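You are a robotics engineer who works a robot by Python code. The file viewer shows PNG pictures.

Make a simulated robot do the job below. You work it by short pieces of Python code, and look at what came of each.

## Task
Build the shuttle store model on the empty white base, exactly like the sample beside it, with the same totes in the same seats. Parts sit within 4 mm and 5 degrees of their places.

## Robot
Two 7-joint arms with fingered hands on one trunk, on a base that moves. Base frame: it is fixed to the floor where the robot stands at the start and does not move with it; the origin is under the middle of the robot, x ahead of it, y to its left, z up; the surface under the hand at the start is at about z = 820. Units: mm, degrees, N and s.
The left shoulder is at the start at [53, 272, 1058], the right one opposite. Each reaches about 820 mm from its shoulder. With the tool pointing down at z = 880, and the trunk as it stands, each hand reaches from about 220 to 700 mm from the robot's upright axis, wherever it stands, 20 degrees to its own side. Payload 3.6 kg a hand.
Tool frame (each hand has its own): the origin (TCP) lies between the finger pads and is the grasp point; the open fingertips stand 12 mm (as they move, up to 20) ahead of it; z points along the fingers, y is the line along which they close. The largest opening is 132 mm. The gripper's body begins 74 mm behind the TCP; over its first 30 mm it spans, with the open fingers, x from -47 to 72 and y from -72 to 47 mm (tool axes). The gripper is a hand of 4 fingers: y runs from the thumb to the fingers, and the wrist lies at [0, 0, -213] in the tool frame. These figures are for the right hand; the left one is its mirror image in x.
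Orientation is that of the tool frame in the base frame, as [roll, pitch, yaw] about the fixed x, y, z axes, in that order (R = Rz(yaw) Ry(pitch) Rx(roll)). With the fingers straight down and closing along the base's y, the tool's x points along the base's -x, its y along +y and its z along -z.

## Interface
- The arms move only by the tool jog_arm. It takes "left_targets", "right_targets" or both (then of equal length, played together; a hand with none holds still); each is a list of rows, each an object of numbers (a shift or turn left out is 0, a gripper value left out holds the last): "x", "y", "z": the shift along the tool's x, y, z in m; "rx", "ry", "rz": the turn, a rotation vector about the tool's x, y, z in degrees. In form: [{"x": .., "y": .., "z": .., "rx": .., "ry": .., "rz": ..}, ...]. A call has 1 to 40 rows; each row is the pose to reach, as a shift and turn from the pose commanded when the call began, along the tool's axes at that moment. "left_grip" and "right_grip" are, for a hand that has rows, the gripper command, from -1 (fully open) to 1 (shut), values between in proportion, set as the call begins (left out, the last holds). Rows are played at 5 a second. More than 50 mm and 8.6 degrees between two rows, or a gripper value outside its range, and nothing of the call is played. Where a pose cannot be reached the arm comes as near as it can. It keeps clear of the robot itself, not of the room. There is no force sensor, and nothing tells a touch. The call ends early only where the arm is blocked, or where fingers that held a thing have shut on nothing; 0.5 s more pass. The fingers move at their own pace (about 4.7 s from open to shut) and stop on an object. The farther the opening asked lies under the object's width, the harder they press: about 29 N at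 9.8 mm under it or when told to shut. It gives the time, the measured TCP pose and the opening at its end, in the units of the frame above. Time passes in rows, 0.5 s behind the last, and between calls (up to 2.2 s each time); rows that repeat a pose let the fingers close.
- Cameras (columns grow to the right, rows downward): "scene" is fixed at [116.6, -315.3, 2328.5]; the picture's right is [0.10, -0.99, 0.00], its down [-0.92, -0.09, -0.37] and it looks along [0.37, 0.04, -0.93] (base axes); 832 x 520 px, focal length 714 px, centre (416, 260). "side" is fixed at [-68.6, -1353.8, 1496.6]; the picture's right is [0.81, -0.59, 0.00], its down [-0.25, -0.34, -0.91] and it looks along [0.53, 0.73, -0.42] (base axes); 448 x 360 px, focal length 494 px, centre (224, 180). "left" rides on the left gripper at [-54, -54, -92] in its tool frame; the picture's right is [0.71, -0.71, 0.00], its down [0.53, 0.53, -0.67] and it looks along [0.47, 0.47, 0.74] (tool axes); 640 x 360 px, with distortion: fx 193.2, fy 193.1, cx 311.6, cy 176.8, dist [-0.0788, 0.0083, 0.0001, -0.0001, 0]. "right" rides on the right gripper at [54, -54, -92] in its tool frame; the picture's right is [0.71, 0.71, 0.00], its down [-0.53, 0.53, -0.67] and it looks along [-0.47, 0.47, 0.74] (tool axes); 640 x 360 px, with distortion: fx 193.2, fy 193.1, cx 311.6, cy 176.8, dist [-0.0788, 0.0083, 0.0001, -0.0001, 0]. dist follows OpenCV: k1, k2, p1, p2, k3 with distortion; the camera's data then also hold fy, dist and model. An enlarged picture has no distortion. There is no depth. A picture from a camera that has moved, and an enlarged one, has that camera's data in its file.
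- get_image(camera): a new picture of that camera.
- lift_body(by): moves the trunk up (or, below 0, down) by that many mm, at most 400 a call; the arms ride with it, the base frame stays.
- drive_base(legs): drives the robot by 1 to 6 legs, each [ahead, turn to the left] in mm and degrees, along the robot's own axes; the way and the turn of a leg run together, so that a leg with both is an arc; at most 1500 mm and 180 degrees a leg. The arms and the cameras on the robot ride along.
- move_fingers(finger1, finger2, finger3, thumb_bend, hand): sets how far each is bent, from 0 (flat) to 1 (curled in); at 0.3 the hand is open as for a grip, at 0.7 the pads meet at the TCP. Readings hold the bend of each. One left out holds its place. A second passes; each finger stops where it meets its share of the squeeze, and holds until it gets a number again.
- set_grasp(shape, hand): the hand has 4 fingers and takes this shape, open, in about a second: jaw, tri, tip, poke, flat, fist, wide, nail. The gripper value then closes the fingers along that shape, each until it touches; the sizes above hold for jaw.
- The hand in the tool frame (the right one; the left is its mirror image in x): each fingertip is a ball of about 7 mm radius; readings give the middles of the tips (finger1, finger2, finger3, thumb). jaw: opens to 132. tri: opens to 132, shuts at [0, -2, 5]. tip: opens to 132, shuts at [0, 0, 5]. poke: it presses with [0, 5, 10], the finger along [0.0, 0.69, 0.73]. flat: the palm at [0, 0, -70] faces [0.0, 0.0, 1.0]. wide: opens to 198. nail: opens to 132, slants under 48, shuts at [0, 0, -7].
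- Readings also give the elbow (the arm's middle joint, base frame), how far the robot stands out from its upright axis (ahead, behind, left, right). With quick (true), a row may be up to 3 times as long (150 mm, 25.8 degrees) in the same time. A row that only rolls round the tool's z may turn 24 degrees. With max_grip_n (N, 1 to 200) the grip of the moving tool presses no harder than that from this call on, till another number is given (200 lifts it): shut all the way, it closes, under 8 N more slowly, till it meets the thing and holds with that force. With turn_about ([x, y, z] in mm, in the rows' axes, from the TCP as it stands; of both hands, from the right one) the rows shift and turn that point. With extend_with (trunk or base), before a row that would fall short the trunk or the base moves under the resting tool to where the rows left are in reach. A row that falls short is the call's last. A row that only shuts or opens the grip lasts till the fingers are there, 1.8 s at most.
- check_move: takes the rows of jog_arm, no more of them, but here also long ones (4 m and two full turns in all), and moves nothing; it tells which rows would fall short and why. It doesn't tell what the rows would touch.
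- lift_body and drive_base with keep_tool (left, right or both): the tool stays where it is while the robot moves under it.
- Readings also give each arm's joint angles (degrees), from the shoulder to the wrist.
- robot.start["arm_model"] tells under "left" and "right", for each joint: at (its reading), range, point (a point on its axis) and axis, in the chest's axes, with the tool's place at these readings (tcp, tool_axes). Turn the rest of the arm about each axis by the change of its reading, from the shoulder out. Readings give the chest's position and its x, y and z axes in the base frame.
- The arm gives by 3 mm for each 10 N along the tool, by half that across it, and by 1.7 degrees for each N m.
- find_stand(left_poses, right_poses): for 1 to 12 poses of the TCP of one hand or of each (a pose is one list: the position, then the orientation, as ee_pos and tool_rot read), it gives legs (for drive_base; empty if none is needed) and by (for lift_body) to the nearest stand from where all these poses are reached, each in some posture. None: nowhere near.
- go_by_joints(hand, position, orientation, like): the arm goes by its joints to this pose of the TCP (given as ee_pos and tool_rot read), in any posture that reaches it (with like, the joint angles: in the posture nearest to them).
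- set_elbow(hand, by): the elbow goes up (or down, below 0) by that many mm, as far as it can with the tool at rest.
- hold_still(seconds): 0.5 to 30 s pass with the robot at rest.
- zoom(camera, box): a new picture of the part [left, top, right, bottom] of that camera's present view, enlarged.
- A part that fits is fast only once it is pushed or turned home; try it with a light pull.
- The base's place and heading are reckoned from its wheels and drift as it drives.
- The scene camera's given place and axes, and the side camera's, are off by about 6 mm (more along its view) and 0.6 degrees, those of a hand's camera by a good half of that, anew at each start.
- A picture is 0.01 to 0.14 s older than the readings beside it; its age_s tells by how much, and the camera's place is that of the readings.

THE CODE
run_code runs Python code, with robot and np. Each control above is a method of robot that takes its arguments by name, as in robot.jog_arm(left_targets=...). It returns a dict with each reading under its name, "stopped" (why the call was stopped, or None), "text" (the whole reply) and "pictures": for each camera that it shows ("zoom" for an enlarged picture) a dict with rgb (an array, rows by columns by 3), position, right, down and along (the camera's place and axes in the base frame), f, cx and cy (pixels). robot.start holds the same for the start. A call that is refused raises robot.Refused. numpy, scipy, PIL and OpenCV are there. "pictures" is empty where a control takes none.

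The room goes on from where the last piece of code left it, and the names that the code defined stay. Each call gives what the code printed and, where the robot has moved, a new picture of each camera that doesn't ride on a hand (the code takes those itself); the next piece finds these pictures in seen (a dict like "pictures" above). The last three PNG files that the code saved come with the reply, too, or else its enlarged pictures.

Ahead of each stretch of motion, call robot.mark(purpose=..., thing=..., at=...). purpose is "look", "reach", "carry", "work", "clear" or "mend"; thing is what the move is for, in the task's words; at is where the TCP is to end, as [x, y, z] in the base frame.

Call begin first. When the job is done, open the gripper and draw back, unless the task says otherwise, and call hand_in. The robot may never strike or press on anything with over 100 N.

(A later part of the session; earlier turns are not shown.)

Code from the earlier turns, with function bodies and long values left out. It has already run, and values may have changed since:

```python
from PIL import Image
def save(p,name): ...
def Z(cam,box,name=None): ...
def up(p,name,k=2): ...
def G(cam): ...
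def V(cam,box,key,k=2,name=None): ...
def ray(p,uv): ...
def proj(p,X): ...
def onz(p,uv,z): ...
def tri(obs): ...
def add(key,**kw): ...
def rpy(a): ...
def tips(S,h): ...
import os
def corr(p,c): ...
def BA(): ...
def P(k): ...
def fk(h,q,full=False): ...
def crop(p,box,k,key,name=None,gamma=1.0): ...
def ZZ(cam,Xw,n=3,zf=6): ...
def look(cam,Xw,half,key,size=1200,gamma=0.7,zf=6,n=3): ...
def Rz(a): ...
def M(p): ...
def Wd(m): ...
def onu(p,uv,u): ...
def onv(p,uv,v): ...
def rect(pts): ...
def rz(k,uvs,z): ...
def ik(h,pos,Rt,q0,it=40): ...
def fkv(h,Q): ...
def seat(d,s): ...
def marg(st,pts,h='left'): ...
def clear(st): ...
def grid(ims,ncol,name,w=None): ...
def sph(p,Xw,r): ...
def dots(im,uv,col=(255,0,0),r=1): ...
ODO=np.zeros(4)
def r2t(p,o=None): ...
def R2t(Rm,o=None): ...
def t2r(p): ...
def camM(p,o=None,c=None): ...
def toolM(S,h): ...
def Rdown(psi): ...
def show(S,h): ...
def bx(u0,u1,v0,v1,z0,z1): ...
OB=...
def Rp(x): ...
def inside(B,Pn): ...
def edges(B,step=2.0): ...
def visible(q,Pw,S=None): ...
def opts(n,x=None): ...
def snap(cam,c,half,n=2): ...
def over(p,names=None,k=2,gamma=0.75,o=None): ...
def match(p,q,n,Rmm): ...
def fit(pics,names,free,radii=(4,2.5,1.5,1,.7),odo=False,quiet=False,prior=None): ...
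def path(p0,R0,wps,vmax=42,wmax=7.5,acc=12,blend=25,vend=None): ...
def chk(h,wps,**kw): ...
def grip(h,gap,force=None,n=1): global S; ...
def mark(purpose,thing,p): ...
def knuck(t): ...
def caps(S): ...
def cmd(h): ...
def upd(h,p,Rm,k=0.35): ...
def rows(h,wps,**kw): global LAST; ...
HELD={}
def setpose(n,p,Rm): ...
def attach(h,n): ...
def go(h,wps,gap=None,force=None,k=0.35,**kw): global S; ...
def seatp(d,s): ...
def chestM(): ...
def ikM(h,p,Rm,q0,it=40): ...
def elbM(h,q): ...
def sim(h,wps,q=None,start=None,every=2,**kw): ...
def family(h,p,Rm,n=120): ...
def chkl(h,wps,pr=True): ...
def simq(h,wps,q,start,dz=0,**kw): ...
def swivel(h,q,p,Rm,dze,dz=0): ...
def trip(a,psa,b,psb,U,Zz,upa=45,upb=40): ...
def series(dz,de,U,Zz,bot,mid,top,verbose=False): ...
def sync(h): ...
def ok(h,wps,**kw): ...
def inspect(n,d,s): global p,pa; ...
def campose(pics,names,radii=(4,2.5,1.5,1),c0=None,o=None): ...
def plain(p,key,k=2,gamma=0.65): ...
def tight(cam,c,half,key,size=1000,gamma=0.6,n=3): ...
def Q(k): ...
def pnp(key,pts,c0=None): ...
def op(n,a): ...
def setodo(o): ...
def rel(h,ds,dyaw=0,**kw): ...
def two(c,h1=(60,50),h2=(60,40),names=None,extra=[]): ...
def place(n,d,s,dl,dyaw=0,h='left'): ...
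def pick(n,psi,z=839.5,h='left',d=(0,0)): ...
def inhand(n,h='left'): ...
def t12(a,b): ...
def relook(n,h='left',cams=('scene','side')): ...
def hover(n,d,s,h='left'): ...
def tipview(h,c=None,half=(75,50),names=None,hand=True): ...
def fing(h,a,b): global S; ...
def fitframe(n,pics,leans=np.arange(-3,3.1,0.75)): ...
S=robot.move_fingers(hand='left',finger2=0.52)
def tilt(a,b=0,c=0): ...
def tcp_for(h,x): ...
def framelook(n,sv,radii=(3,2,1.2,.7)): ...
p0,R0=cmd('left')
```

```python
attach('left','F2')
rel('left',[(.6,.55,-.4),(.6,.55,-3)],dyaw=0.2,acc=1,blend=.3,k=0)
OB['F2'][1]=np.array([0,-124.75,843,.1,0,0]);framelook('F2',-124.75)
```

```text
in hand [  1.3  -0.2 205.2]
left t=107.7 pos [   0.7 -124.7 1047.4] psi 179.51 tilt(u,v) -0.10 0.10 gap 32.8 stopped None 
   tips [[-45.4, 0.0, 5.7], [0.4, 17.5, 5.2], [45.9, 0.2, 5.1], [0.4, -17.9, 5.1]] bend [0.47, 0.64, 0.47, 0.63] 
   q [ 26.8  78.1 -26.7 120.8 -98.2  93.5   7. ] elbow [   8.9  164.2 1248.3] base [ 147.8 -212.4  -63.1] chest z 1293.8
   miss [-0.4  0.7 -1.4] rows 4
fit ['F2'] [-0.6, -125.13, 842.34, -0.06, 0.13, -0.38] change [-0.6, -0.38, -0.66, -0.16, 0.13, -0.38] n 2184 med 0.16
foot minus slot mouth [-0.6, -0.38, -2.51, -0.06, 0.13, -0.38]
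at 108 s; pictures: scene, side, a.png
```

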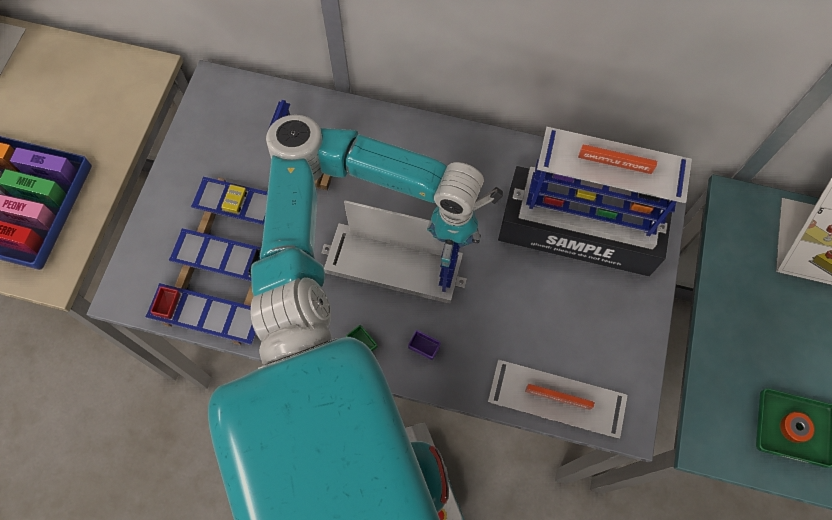

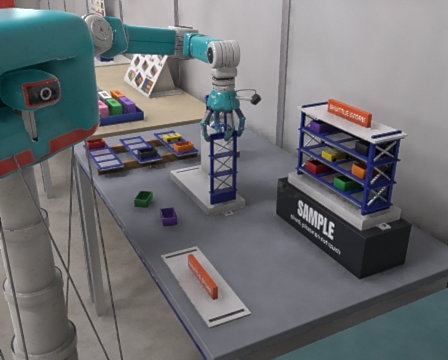

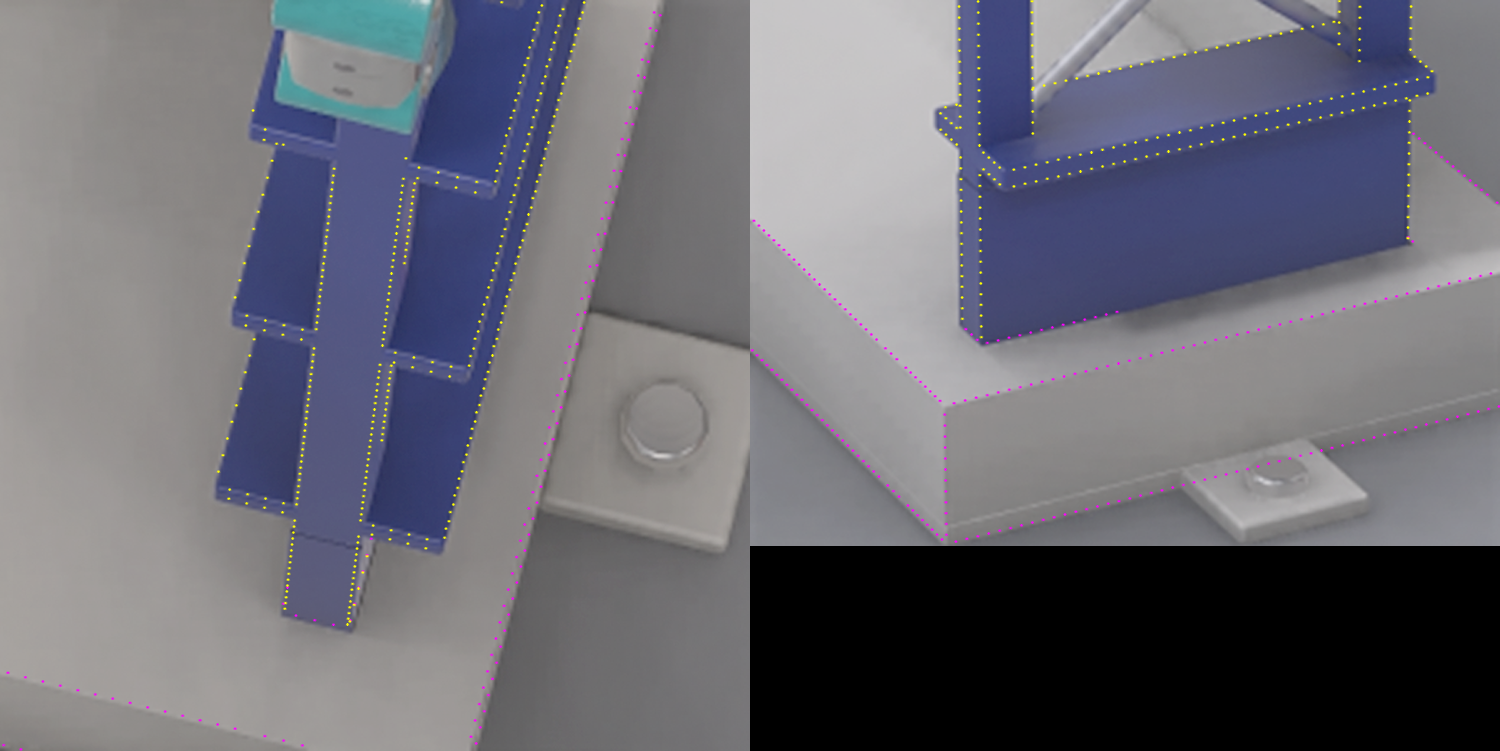

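```python
attach('left','F2')
mark('work','right end frame',cmd('left')[0]-[0,0,21])
rel('left',[(0,0,-21)],dyaw=0.1,acc=2,vmax=5,k=0)
OB['F2'][1]=np.array([-.3,-124.9,824,0,0,0]);framelook('F2',-124.75,radii=(5,3,2,1.2,.7))
os.rename('a.png','b.png');tipview('left',hand=False)
```

```text
in hand [  0.9  -0.1 205.1]
left t=109.5 pos [   0.6 -123.9 1027.2] psi 179.91 tilt(u,v) -0.20 0.00 gap 33.2 stopped None 
   tips [[-44.2, -0.1, 5.6], [0.4, 17.5, 5.2], [45.9, 0.2, 5.1], [0.4, -17.9, 5.1]] bend [0.47, 0.64, 0.47, 0.63] 
   q [  25.2   76.8  -28.3  120.  -101.1   91.5    6.9] elbow [   6.1  166.  1240.5] base [ 147.8 -212.4  -63.1] chest z 1293.8
   miss [-0.5  1.5 -0.6] rows 7
fit ['F2'] [0.08, -124.83, 822.79, 0.61, -0.24, -0.14] change [0.38, 0.07, -1.21, 0.61, -0.24, -0.14] n 2031 med 0.15
foot minus slot mouth [0.08, -0.08, -22.06, 0.61, -0.24, -0.14]
at 109 s; pictures: scene, side, b.png, a.png
```

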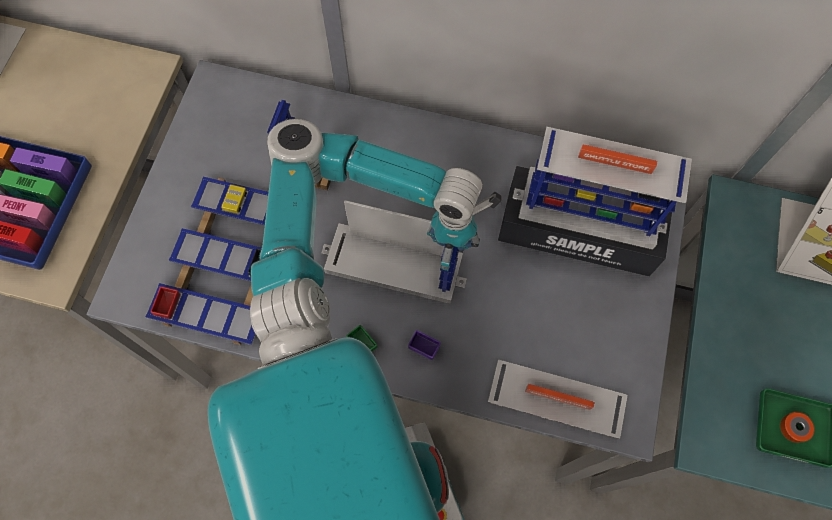

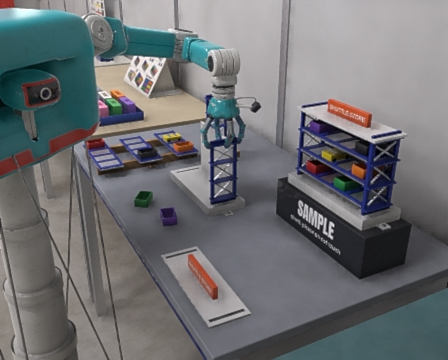

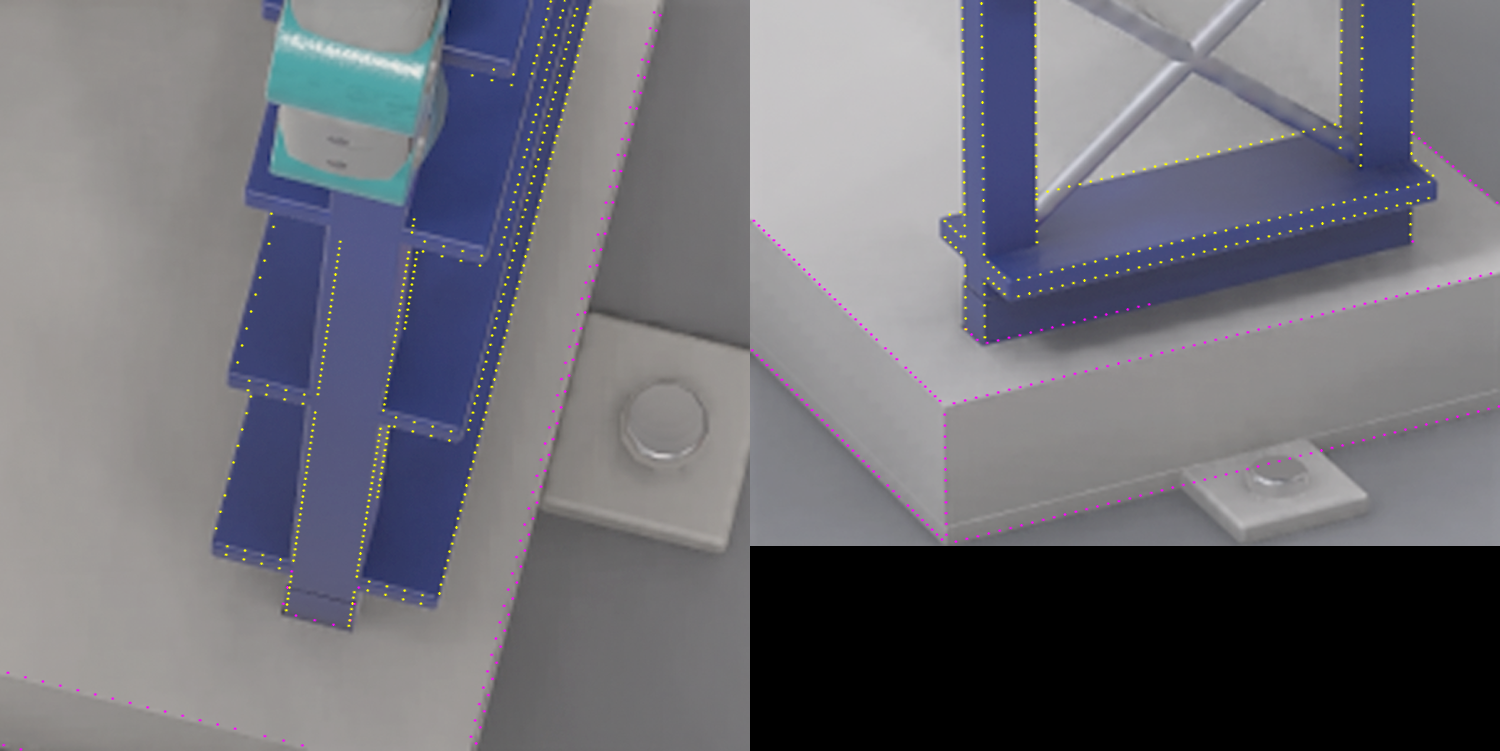

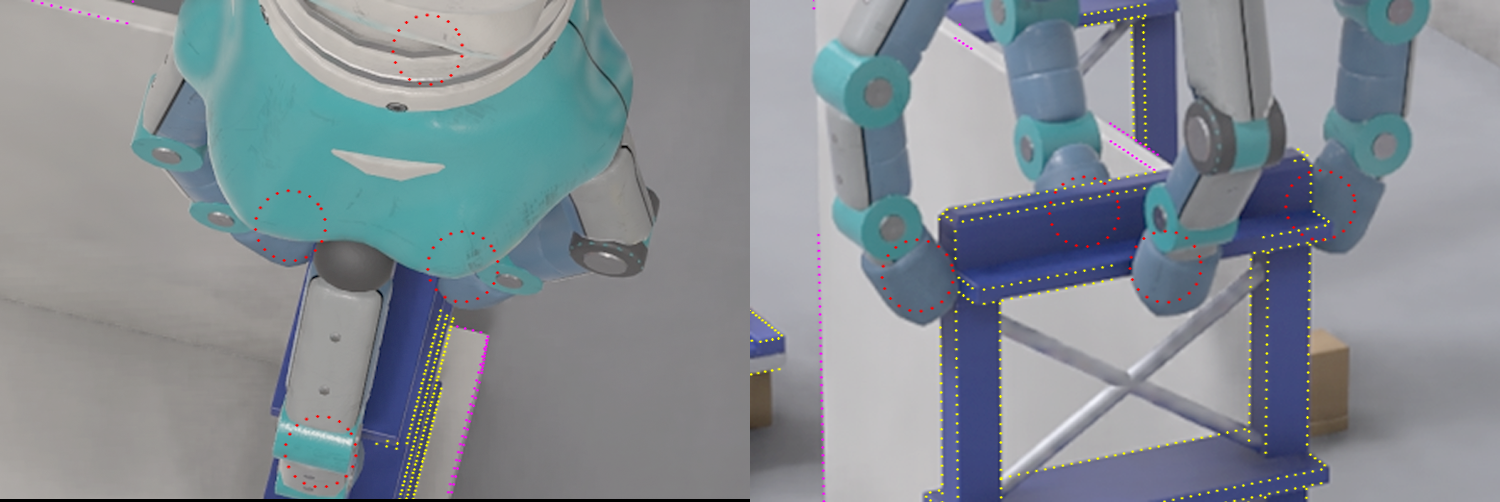

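```python
def framefit(n,leans=(-.8,0,.8)):
    x=OB[n][1];c=x[:3]+[0,0,110]
    fitframe(n,[snap('scene',c,110),snap('side',c,110)],leans)
rel('left',[(0,-.3,-3)],acc=2,k=0);framefit('F2')
rel('left',[(0,0,5.5)],acc=2,k=0);framefit('F2')
```

```text
left t=110.5 pos [   0.5 -126.6 1026. ] psi 179.81 tilt(u,v) -0.40 -0.10 gap 33.2 stopped None 
   tips [[-44.2, -0.1, 5.6], [0.4, 17.5, 5.2], [45.9, 0.2, 5.1], [0.4, -17.9, 5.1]] bend [0.47, 0.64, 0.47, 0.63] 
   q [  25.3   76.6  -28.4  120.  -101.4   91.4    6.9] elbow [   8.9  167.7 1237.7] base [ 147.8 -212.4  -63.1] chest z 1293.8
   miss [-0.6 -1.   1.2] rows 3
F2 [(791, [0.07, -125.17, 822.3, 0.37, -0.11, -0.13]), (629, [-0.77, -126.71, 819.78, 0.27, -0.03, -0.14])]
left t=111.5 pos [   0.6 -124.9 1028.8] psi 179.91 tilt(u,v) -0.30 0.20 gap 32.9 stopped None 
   tips [[-44.2, -0.1, 5.6], [0.4, 17.5, 5.2], [45.9, 0.2, 5.1], [0.4, -17.9, 5.1]] bend [0.47, 0.64, 0.47, 0.63] 
   q [  25.4   76.9  -28.3  120.2 -100.9   91.7    7. ] elbow [  10.3  165.6 1242.1] base [ 147.8 -212.4  -63.1] chest z 1293.8
   miss [-0.4  0.8 -1.5] rows 4
F2 [(811, [-0.4, -125.14, 822.79, -0.01, 0.15, -0.02]), (803, [-0.37, -125.05, 822.88, 0.19, 0.06, 0.03])]
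at 112 s; pictures: scene, side, 760_zoom.png, 762_zoom.png, 763_zoom.png
```

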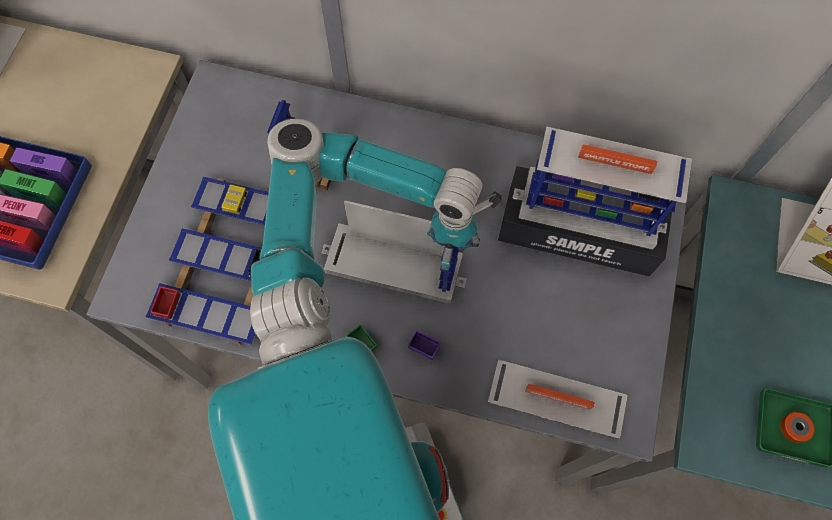

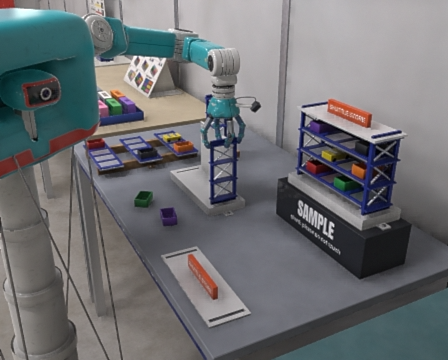

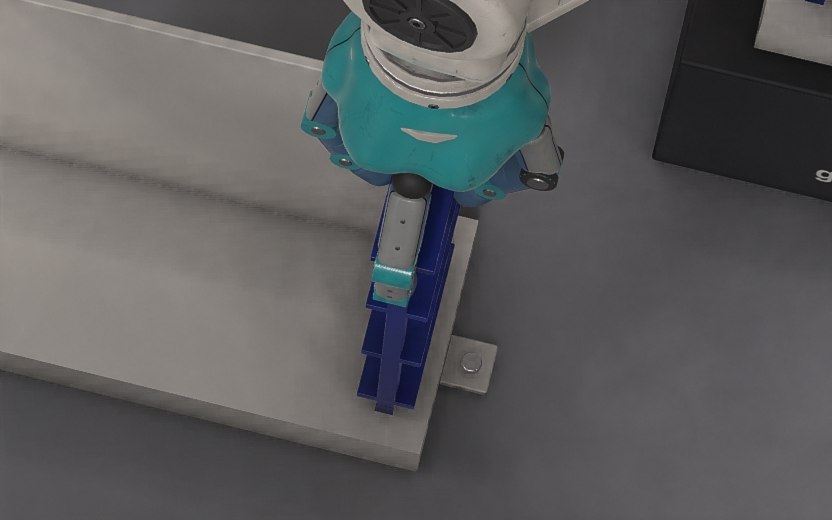

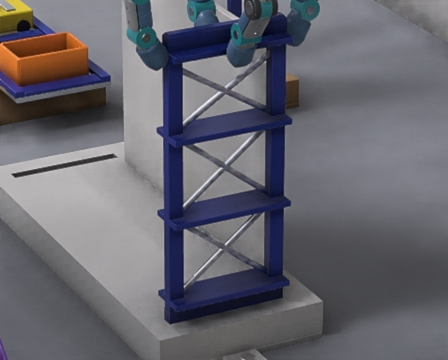

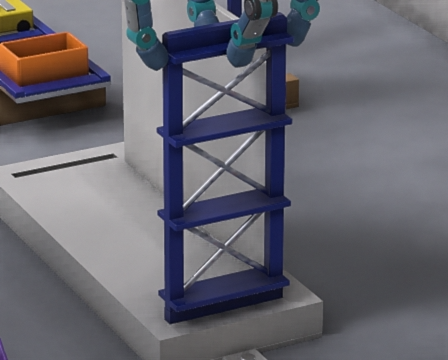

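```python
mark('clear','right end frame',cmd('left')[0]+[0,0,45])
fing('left',0.425,0.52);HELD.pop('left');framefit('F2',(0,));framefit('F1',(-2.4,))
upd('left',*cmd('left'),k=.5)
x=OB['F1'][1];Rg=tilt(-2.2)@Rdown(179.8);g=op('F1',(0,0,199.5+5));print(g)
p0,R0=cmd('left')
mark('reach','left end frame',g)
w=[(p0+[0,0,48],R0),([105,95,1082],180),(g+[0,0,48],Rg),(g+[.5,.5,19],Rg)]
kw=dict(blend=[16,80,18],vmax=42)
ok('left',w,**kw);go('left',w,k=.6,**kw)
p=snap('left',g-[0,0,30],90); o=fit([p],['F1'],(0,1,2),odo=True,radii=(3,2,1.2,.7));print(toolM(S,'left')[0]+(o-ODO)[:3]-g)
framefit('F2',(0,))
tipview('left',hand=False)
```

```text
left t=112.7 pos [   1.4 -124.9 1030. ] psi 179.91 tilt(u,v) -0.30 0.10 gap 49.9 stopped None 
   tips [[-53.4, -0.1, 5.0], [-0.1, 36.1, 6.6], [52.5, -0.2, 5.4], [0.1, -37.4, 4.9]] bend [0.42, 0.52, 0.42, 0.51] 
   q [  25.4   76.9  -28.2  120.2 -100.9   91.7    7. ] elbow [   7.2  168.2 1240.5] base [ 147.8 -212.4  -63.1] chest z 1293.9
F2 [(838, [-0.11, -124.85, 822.21, 0.21, -0.06, -0.23])]
F1 [(235, [190.16, 290.5, 822.18, -2.16, -0.19, -0.27])]
[ 189.5  298.2 1026.5]
left t=116.5 pos [ 190.1  298.5 1045.1] psi 179.61 tilt(u,v) -2.40 0.02 gap 49.8 stopped None 
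   tips [[-53.4, -0.1, 5.0], [-0.5, 36.7, 5.6], [52.9, 0.2, 5.5], [0.1, -37.4, 4.9]] bend [0.42, 0.52, 0.42, 0.51] 
   q [  18.2  116.3  -84.7   67.4  -24.6   54.3 -102.9] elbow [ -52.1  248.  1409.1] base [ 147.8 -212.4  -63.1] chest z 1294.1
   miss [ 0.1 -0.2 -0.4] rows 17
fit odo ['F1'] [-4.33, 11.13, -4.27, 0.38] change [-1.33, 2.73, -4.87, 0.0] n 717 med 0.27
[-0.7  3.  13.7]
F2 [(989, [-0.2, -124.9, 822.16, 0.16, 0.01, -0.16])]
at 117 s; pictures: scene, side, a.png
```

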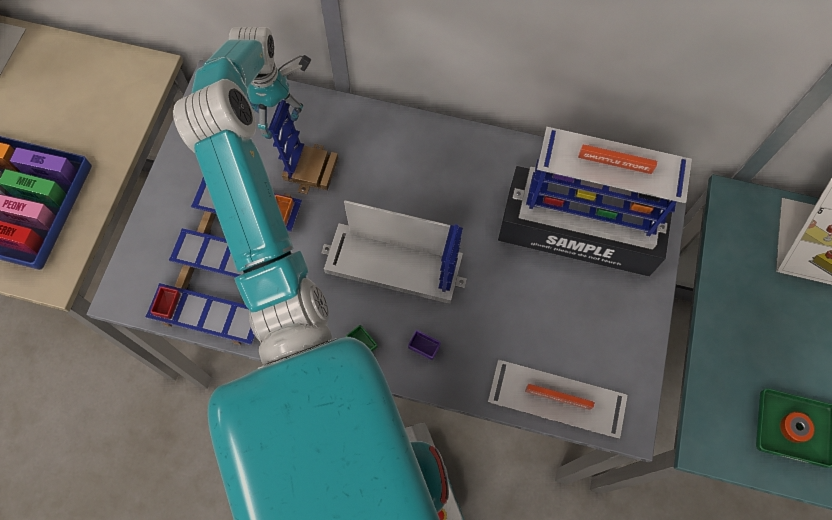

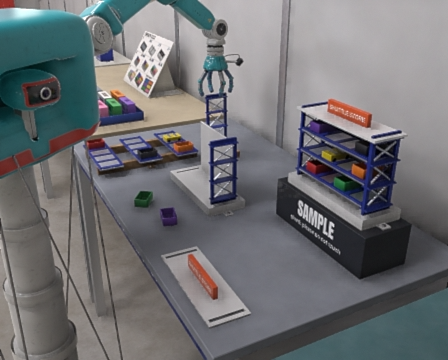

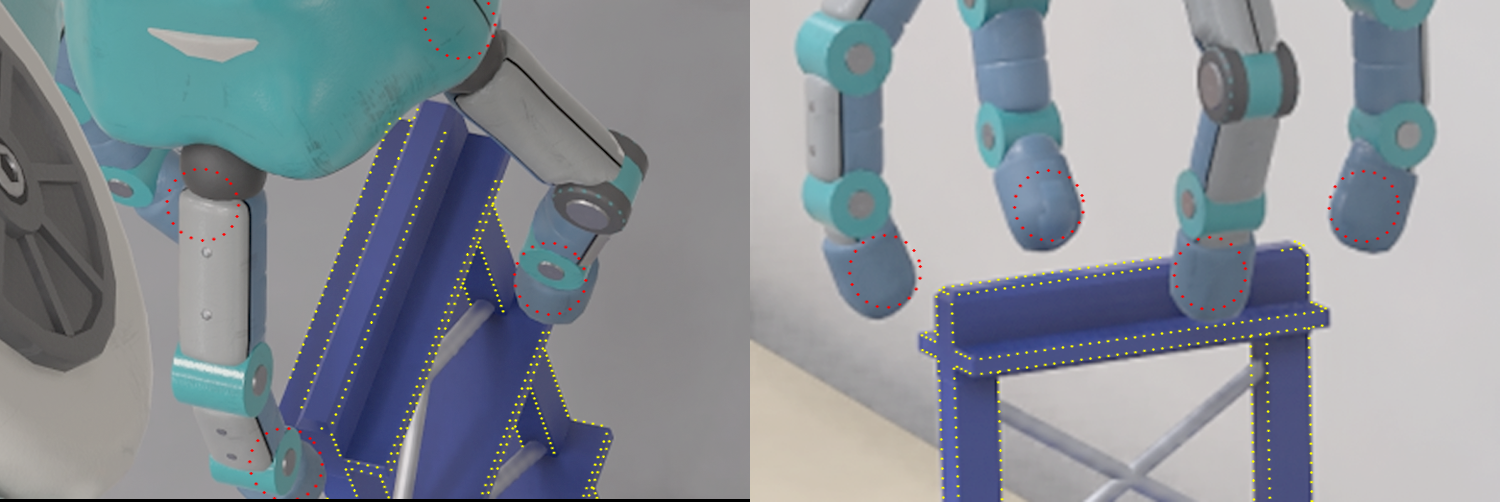

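```python
framefit('F1',(-2.4,));g=op('F1',(0,0,199.5+5));print(g)
p0,R0=cmd('left')
w2=[(g+[0,0,2],R0),(g+[0,2,70],180),([170,172,1098],180),([-4,168,1090],180),([-2,126,1070],180),([0,125,1026],180)]
chkl('left',w2);q=sim('left',w2,every=2)
family('left',g+[0,0,19],R0,150)
Image.new('RGB',(8,8)).save('a.png')
```

```text
F1 [(877, [189.44, 289.06, 822.43, -2.52, -0.05, -0.23])]
[ 189.3  298.1 1026.7]
every row is in reach
1 [ 190.  298. 1040.] True [  18.  115.  -85.   67.  -25.   54. -103.] [ -50.  249. 1404.]
3 [ 189.  299. 1067.] True [  19.  119.  -83.   69.  -28.   56. -100.] [ -58.  249. 1420.]
5 [ 182.  249. 1097.] True [ 18. 124. -74.  79. -37.  57. -87.] [ -72.  245. 1449.]
7 [ 162.  176. 1098.] True [ 17. 126. -63.  92. -46.  54. -70.] [ -77.  239. 1462.]
9 [  83.  170. 1094.] True [ 16. 138. -69. 113. -45.  42. -67.] [-117.  233. 1507.]
11 [   4.  165. 1089.] True [ 15. 147. -74. 130. -48.  31. -63.] [-151.  220. 1539.]
13 [  -1.  126. 1051.] True [  0. 141. -60. 133. -57.  22. -46.] [-108.  194. 1524.]
15 [   0.  125. 1026.] True [ -7. 138. -55. 131. -62.  18. -41.] [ -87.  187. 1508.]
    [ -66.  128.  -33.   64.   21.   54. -126.] [ -21.  178. 1411.]
    [-54.  85.  35.  65. -77.  77. -81.] [ -94.  326. 1317.]
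    [ -53.  123.  -36.   65.    7.   52. -118.] [ -31.  202. 1416.]
    [-43.  78.  40.  65. -91.  86. -80.] [ -99.  329. 1276.]
    [ -27.   68.   49.   66. -114.  102.  -83.] [ -96.  312. 1212.]
    [ -24.  118.  -52.   66.  -11.   53. -109.] [ -43.  231. 1414.]
    [ -17.   62.   57.   67. -129.  110.  -89.] [ -88.  288. 1178.]
    [  -9.  117.  -63.   67.  -17.   53. -106.] [ -47.  238. 1412.]
    [  15.  116.  -82.   68.  -24.   54. -103.] [ -51.  248. 1409.]
    [  28.  116.  -93.   68.  -28.   55. -101.] [ -53.  252. 1407.]
    [  41.   53.  103.   68.  129.  110. -144.] [   7.   94. 1186.]
    [  52.   56.  112.   67.  112.  100. -150.] [  21.   73. 1227.]
    [  61.  117. -119.   67.  -37.   57.  -97.] [ -60.  264. 1399.]
    [  86.  120. -136.   66.  -47.   60.  -94.] [ -68.  276. 1388.]
    [  97.   81.  142.   65.   48.   60. -143.] [  14.  120. 1393.]
    [ 112.   90.  147.   64.   23.   53. -130.] [  -6.  164. 1417.]
    [ 121.  130. -147.   64.  -73.   72.  -86.] [ -89.  303. 1338.]
    [ 133.  137. -144.   63.  -87.   80.  -85.] [ -96.  307. 1305.]
    [ 150.  146. -135.   62. -109.   94.  -87.] [-100.  297. 1248.]
    [ 154.  103.  132.   62.  -15.   52. -109.] [ -40.  228. 1417.]
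    [ 168.  105.  121.   61.  -20.   53. -106.] [ -45.  237. 1414.]
at 117 s; pictures: scene, side, a.png
```

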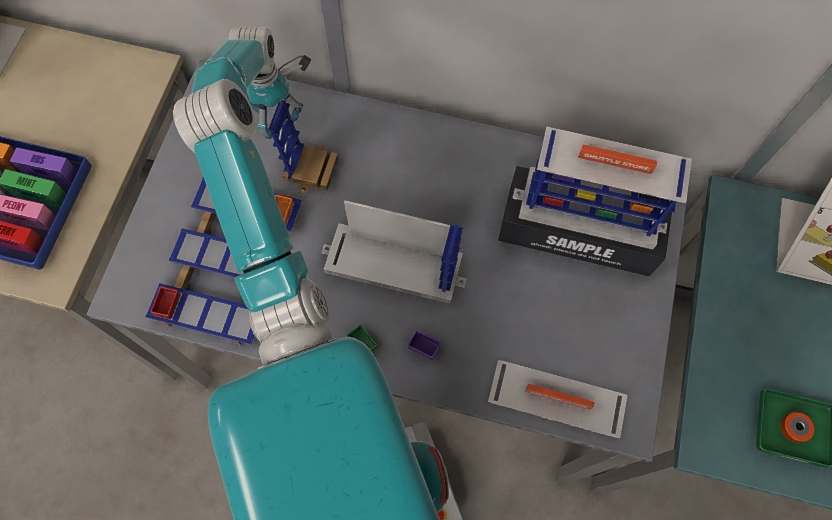

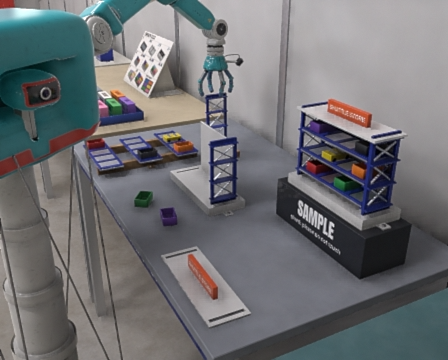

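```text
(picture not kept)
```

```python
rel('left',[(0,-.6,-16.7)],acc=4)
fing('left',0.485,0.647)
framefit('F1',(-2.4,))
tipview('left',hand=False)
```

```text
left t=117.9 pos [ 190.4  298.2 1029. ] psi 179.61 tilt(u,v) -2.40 0.02 gap 49.8 stopped None 
   tips [[-53.4, -0.1, 5.0], [-0.5, 36.7, 5.6], [52.9, 0.2, 5.5], [0.1, -37.4, 4.9]] bend [0.42, 0.52, 0.42, 0.51] 
   q [  17.8  114.1  -85.1   66.6  -24.4   52.7 -103. ] elbow [ -48.6  249.3 1399.1] base [ 147.8 -212.4  -63.1] chest z 1294.1
   miss [0.3 0.3 0.4] rows 5
left t=119.2 pos [ 190.5  298.4 1028.9] psi 179.61 tilt(u,v) -2.40 0.02 gap 32.7 stopped None 
   tips [[-44.1, -0.1, 4.0], [0.1, 19.0, 6.1], [44.7, -1.0, 5.4], [0.1, -17.7, 5.5]] bend [0.47, 0.62, 0.47, 0.64] 
   q [  17.8  114.1  -85.1   66.6  -24.4   52.7 -103. ] elbow [ -48.6  249.3 1399.1] base [ 147.8 -212.4  -63.1] chest z 1294.1
F1 [(775, [190.2, 289.04, 823.08, -2.52, 0.08, -0.31])]
at 119 s; pictures: scene, side, a.png
```

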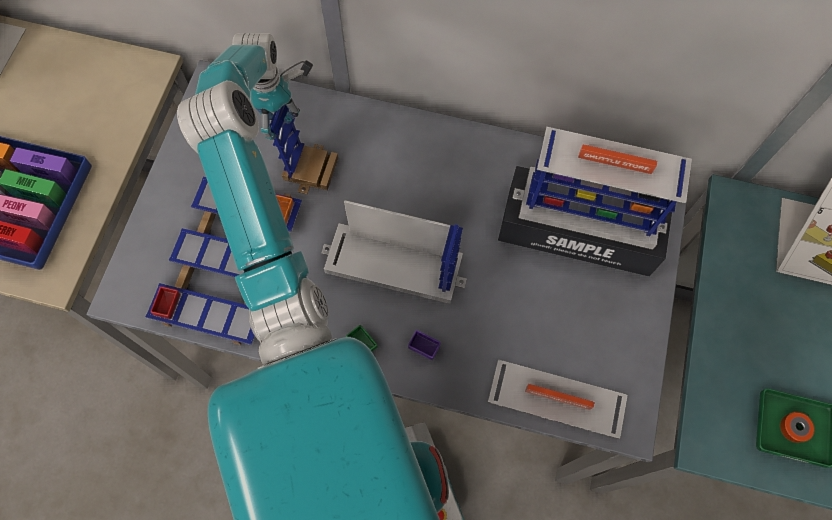

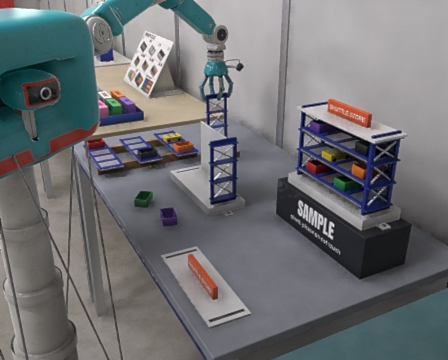

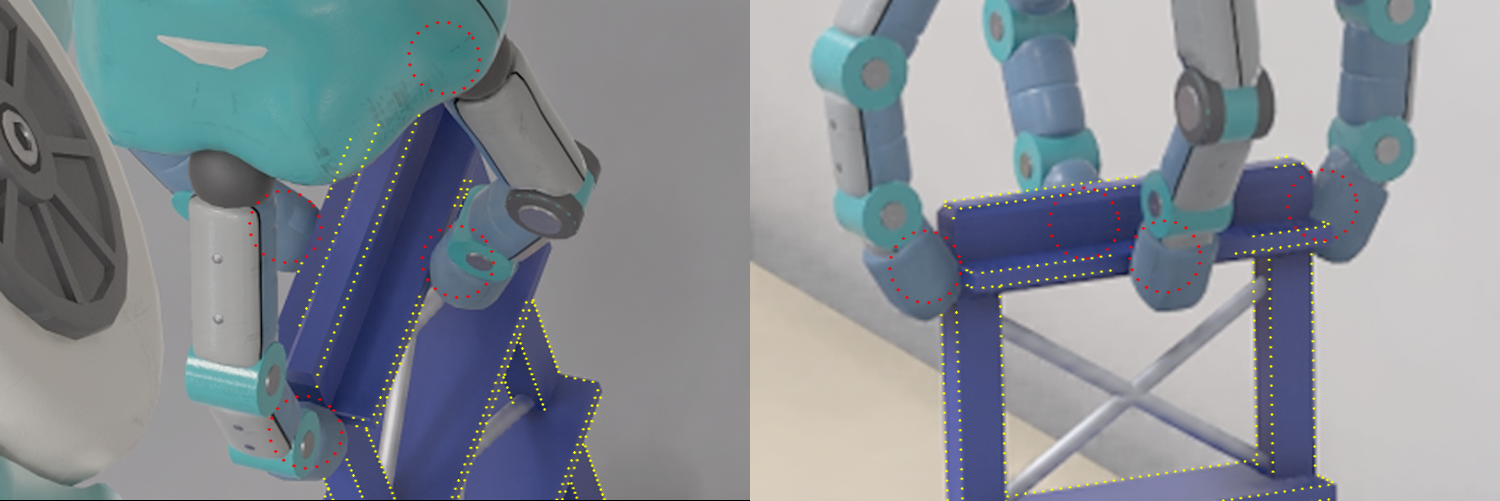

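```python
attach('left','F1')
p0,R0=cmd('left'); Rv=tilt(2.45,0,.3)@R0
tg=np.array([-2,126,852.5])-Rv@HELD['left'][1]+[1,0,0]
mark('carry','left end frame',[0,124.75,1028])
w=[(p0-R0[:,2]*32,R0),(p0+[0,-8,48],tilt(1.2)@R0),([180,172,1076],Rv),([-8,165,1072],Rv),(tg+[-1,0,9],Rv),(tg,Rv)]
kw=dict(blend=[6,8,50,18,6],vmax=32,acc=7)
ok('left',w,**kw);go('left',w,k=.6,**kw)
print(OB['F1'][1]);framelook('F1',124.75)
```

```text
in hand [  0.2  -0.7 206. ]
left t=123.3 pos [  -0.8  124.9 1057.7] psi 180.01 tilt(u,v) 0.30 0.00 gap 32.8 stopped None 
   tips [[-44.1, -0.3, 7.2], [-0.6, 18.0, 6.0], [45.6, -0.5, 5.7], [0.5, -17.6, 6.2]] bend [0.47, 0.63, 0.47, 0.65] 
   q [  3.1 142.4 -61.  133.1 -56.2  24.4 -47.1] elbow [-113.2  196.8 1524.4] base [ 147.8 -212.4  -63.1] chest z 1294.1
   miss [-0.1 -1.5 -0.8] rows 18
[ -1.  125.2 851.7   0.2   0.1   0.1]
fit ['F1'] [-4.55, 124.3, 851.2, -0.37, 0.88, 0.62] change [-3.52, -0.95, -0.46, -0.55, 0.82, 0.53] n 1342 med 0.31
foot minus slot mouth [-4.55, -0.45, 6.35, -0.37, 0.88, 0.62]
at 123 s; pictures: scene, side, a.png
```

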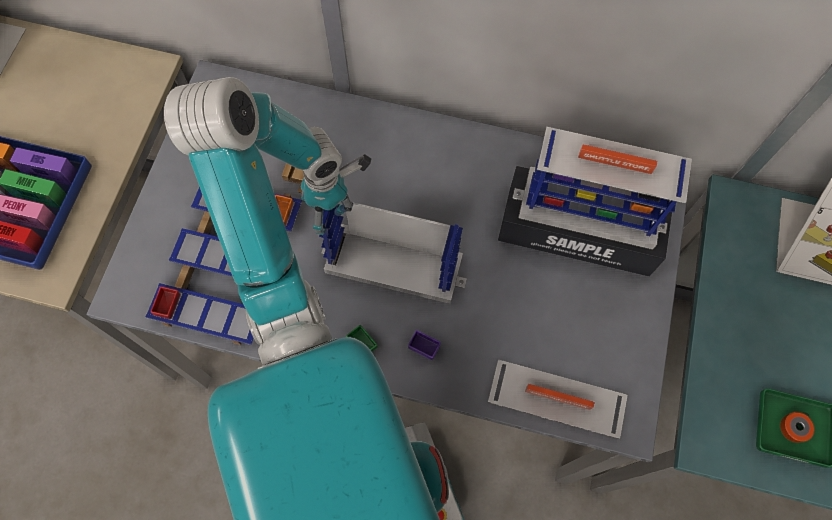

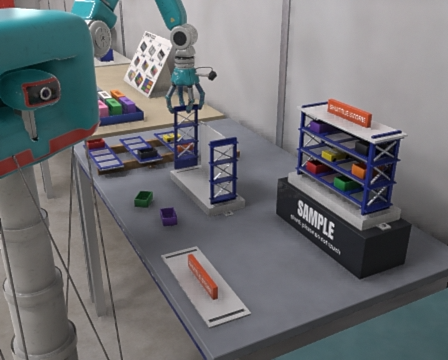

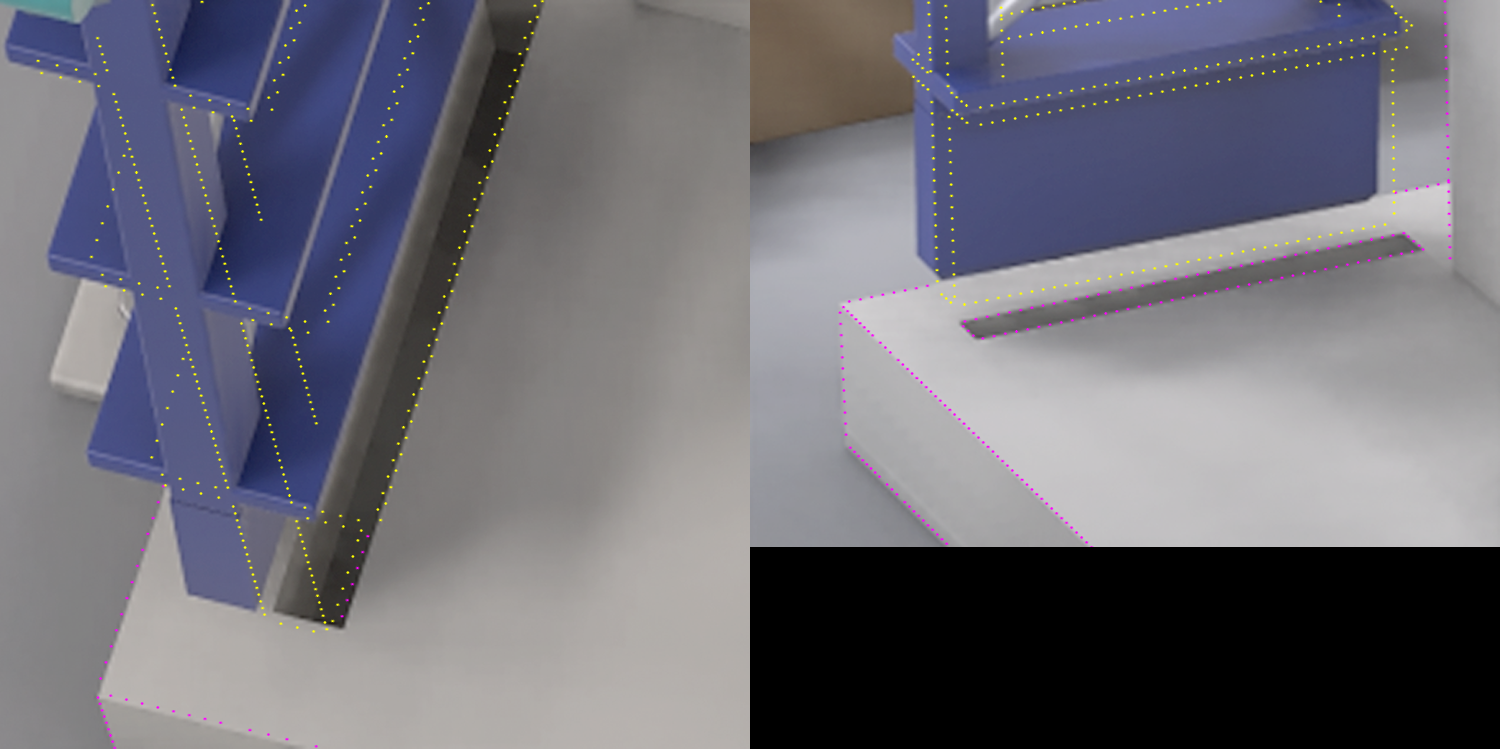

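```python
OB['F1'][1]=np.array([-3.5,132.5,851.5,2.1,.6,0.]);framelook('F1',124.75)
os.rename('a.png','b.png');tipview('left',hand=False)
```

```text
fit ['F1'] [-4.28, 132.87, 851.68, 2.41, 0.88, 0.06] change [-0.78, 0.37, 0.18, 0.31, 0.28, 0.06] n 2392 med 0.19
foot minus slot mouth [-4.28, 8.12, 6.83, 2.41, 0.88, 0.06]
at 123 s; pictures: b.png, a.png
```

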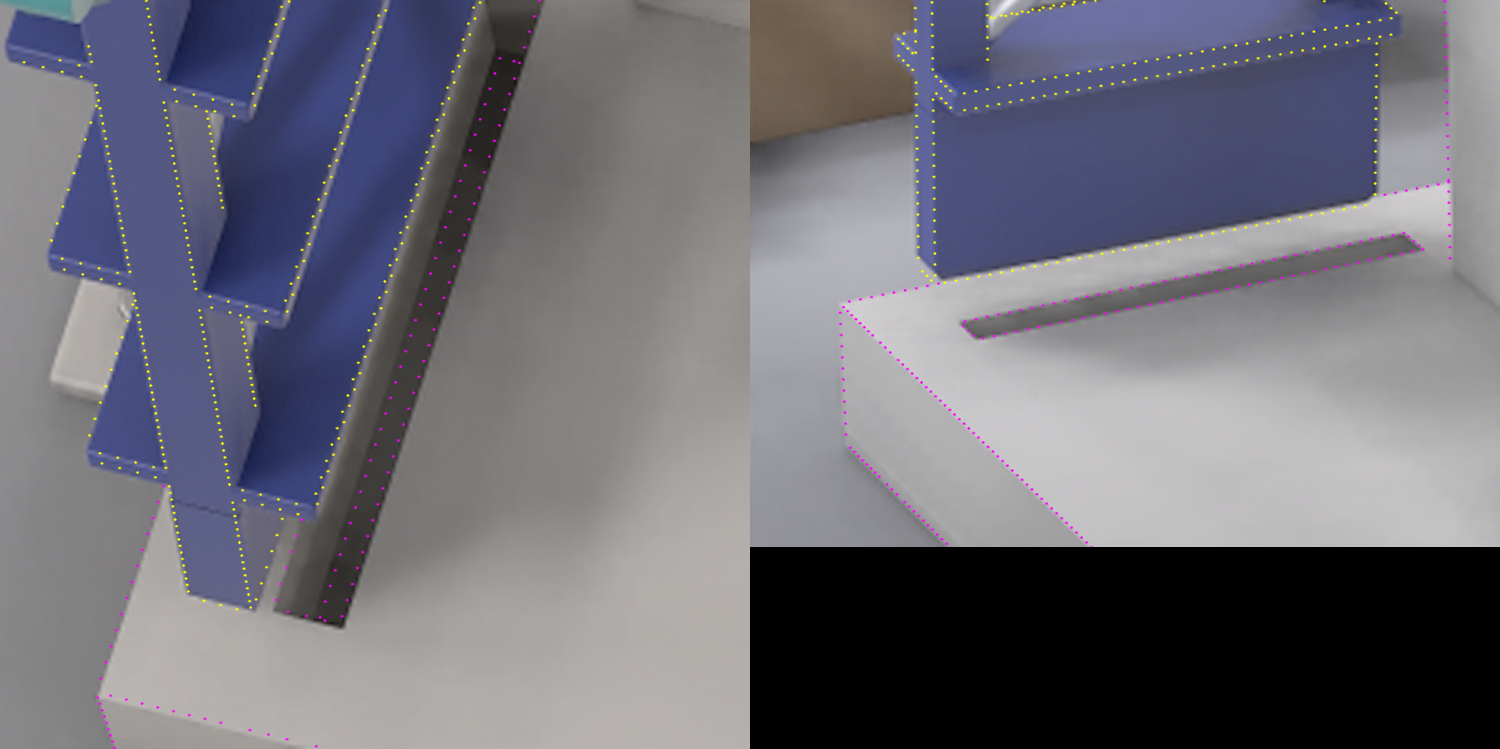

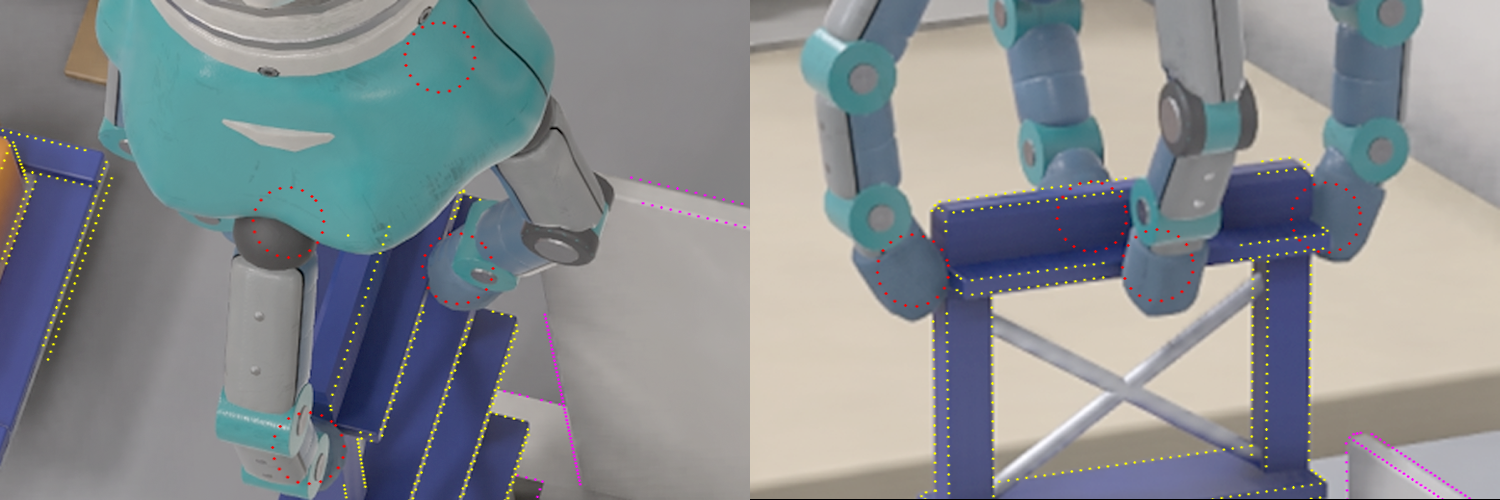

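```python
def bring(h,xs,**kw):
    n=HELD[h][0]; attach(h,n); pm,Rs=toolM(S,h); p0,R0=cmd(h); w=[]
    for x in xs:
        p,Rm=tcp_for(h,x); w.append((p0+p-pm,Rm@Rs.T@R0))
    kw.setdefault('k',0); return go(h,w,**kw)
bring('left',[[-.2,124.75,846.0,0,0,0]],acc=2)
framelook('F1',124.75)
```

```text
in hand [  3.5   6.9 206.1]
left t=124.8 pos [   1.4  127.4 1052. ] psi 180.11 tilt(u,v) -2.10 -1.00 gap 32.8 stopped None 
   tips [[-44.1, -0.3, 7.2], [-0.6, 18.0, 6.0], [45.6, -0.5, 5.7], [0.5, -17.6, 6.2]] bend [0.47, 0.63, 0.47, 0.65] 
   q [  5.2 141.4 -64.6 133.1 -55.8  21.5 -49.7] elbow [-114.9  202.7 1523.3] base [ 147.8 -212.4  -63.1] chest z 1294.1
   miss [ 1.3  1.4 -0.5] rows 6
fit ['F1'] [0.4, 125.87, 845.43, -0.01, -0.06, 0.11] change [-1.14, -0.95, -0.37, -0.03, 0.06, -0.03] n 2425 med 0.18
foot minus slot mouth [0.4, 1.12, 0.58, -0.01, -0.06, 0.11]
at 125 s; pictures: scene, side, a.png
```

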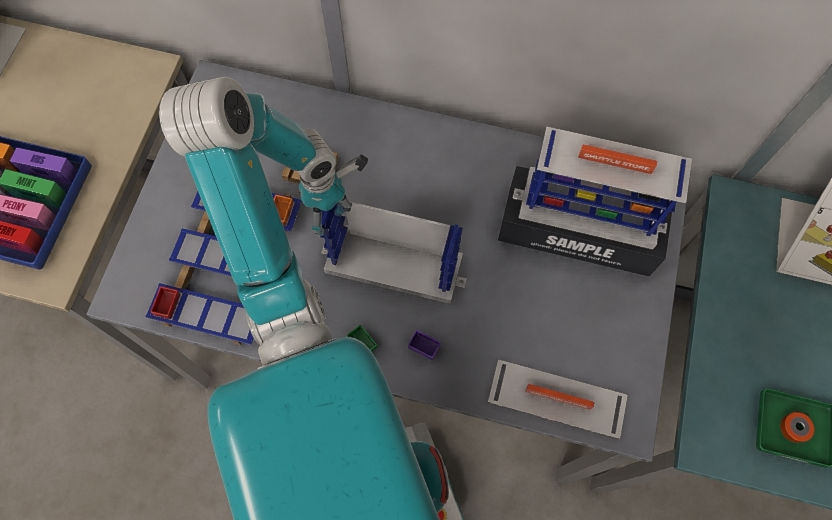

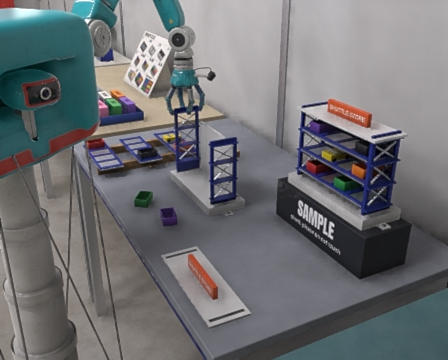

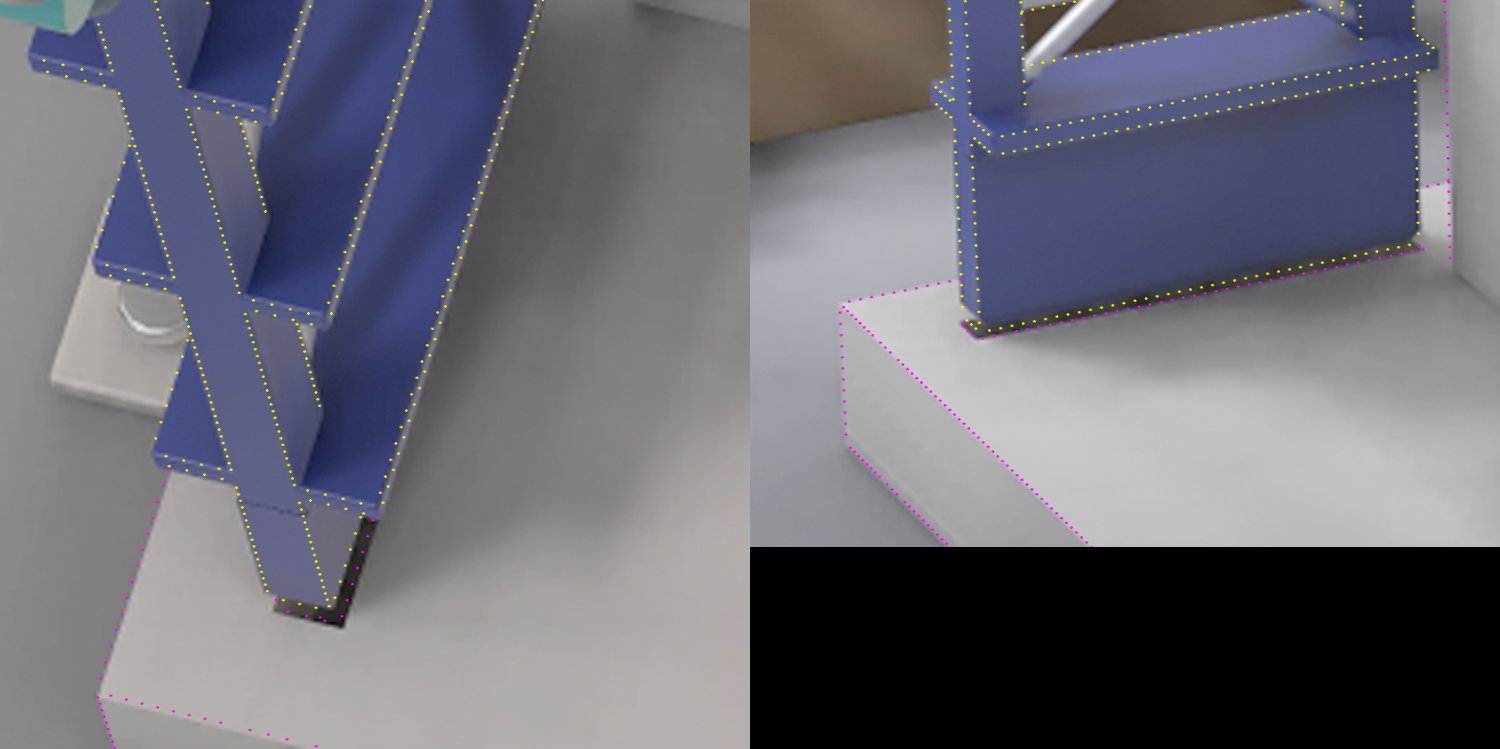

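```python
attach('left','F1')
rel('left',[(-.5,-1.4,-.3),(-.5,-1.4,-3.6)],acc=.8,blend=.3,k=0)
OB['F1'][1]=np.array([0,124.9,843,0,0,0]);framelook('F1',124.75)
```

```text
in hand [  4.6   6.  206.4]
left t=126.1 pos [  -0.6  125.  1048.6] psi 180.11 tilt(u,v) -2.10 -1.00 gap 32.8 stopped None 
   tips [[-44.1, -0.3, 7.2], [-0.6, 18.0, 6.0], [45.6, -0.5, 5.7], [0.5, -17.6, 6.2]] bend [0.47, 0.63, 0.47, 0.65] 
   q [  3.7 140.9 -63.5 133.2 -56.8  20.7 -48.2] elbow [-110.8  204.3 1522.6] base [ 147.8 -212.4  -63.1] chest z 1294.1
   miss [-0.3  0.4 -0.3] rows 5
fit ['F1'] [-0.49, 124.7, 841.87, 0.14, -0.02, -0.08] change [-0.49, -0.2, -1.13, 0.14, -0.02, -0.08] n 2305 med 0.17
foot minus slot mouth [-0.49, -0.05, -2.98, 0.14, -0.02, -0.08]
at 126 s; pictures: scene, side, a.png
```

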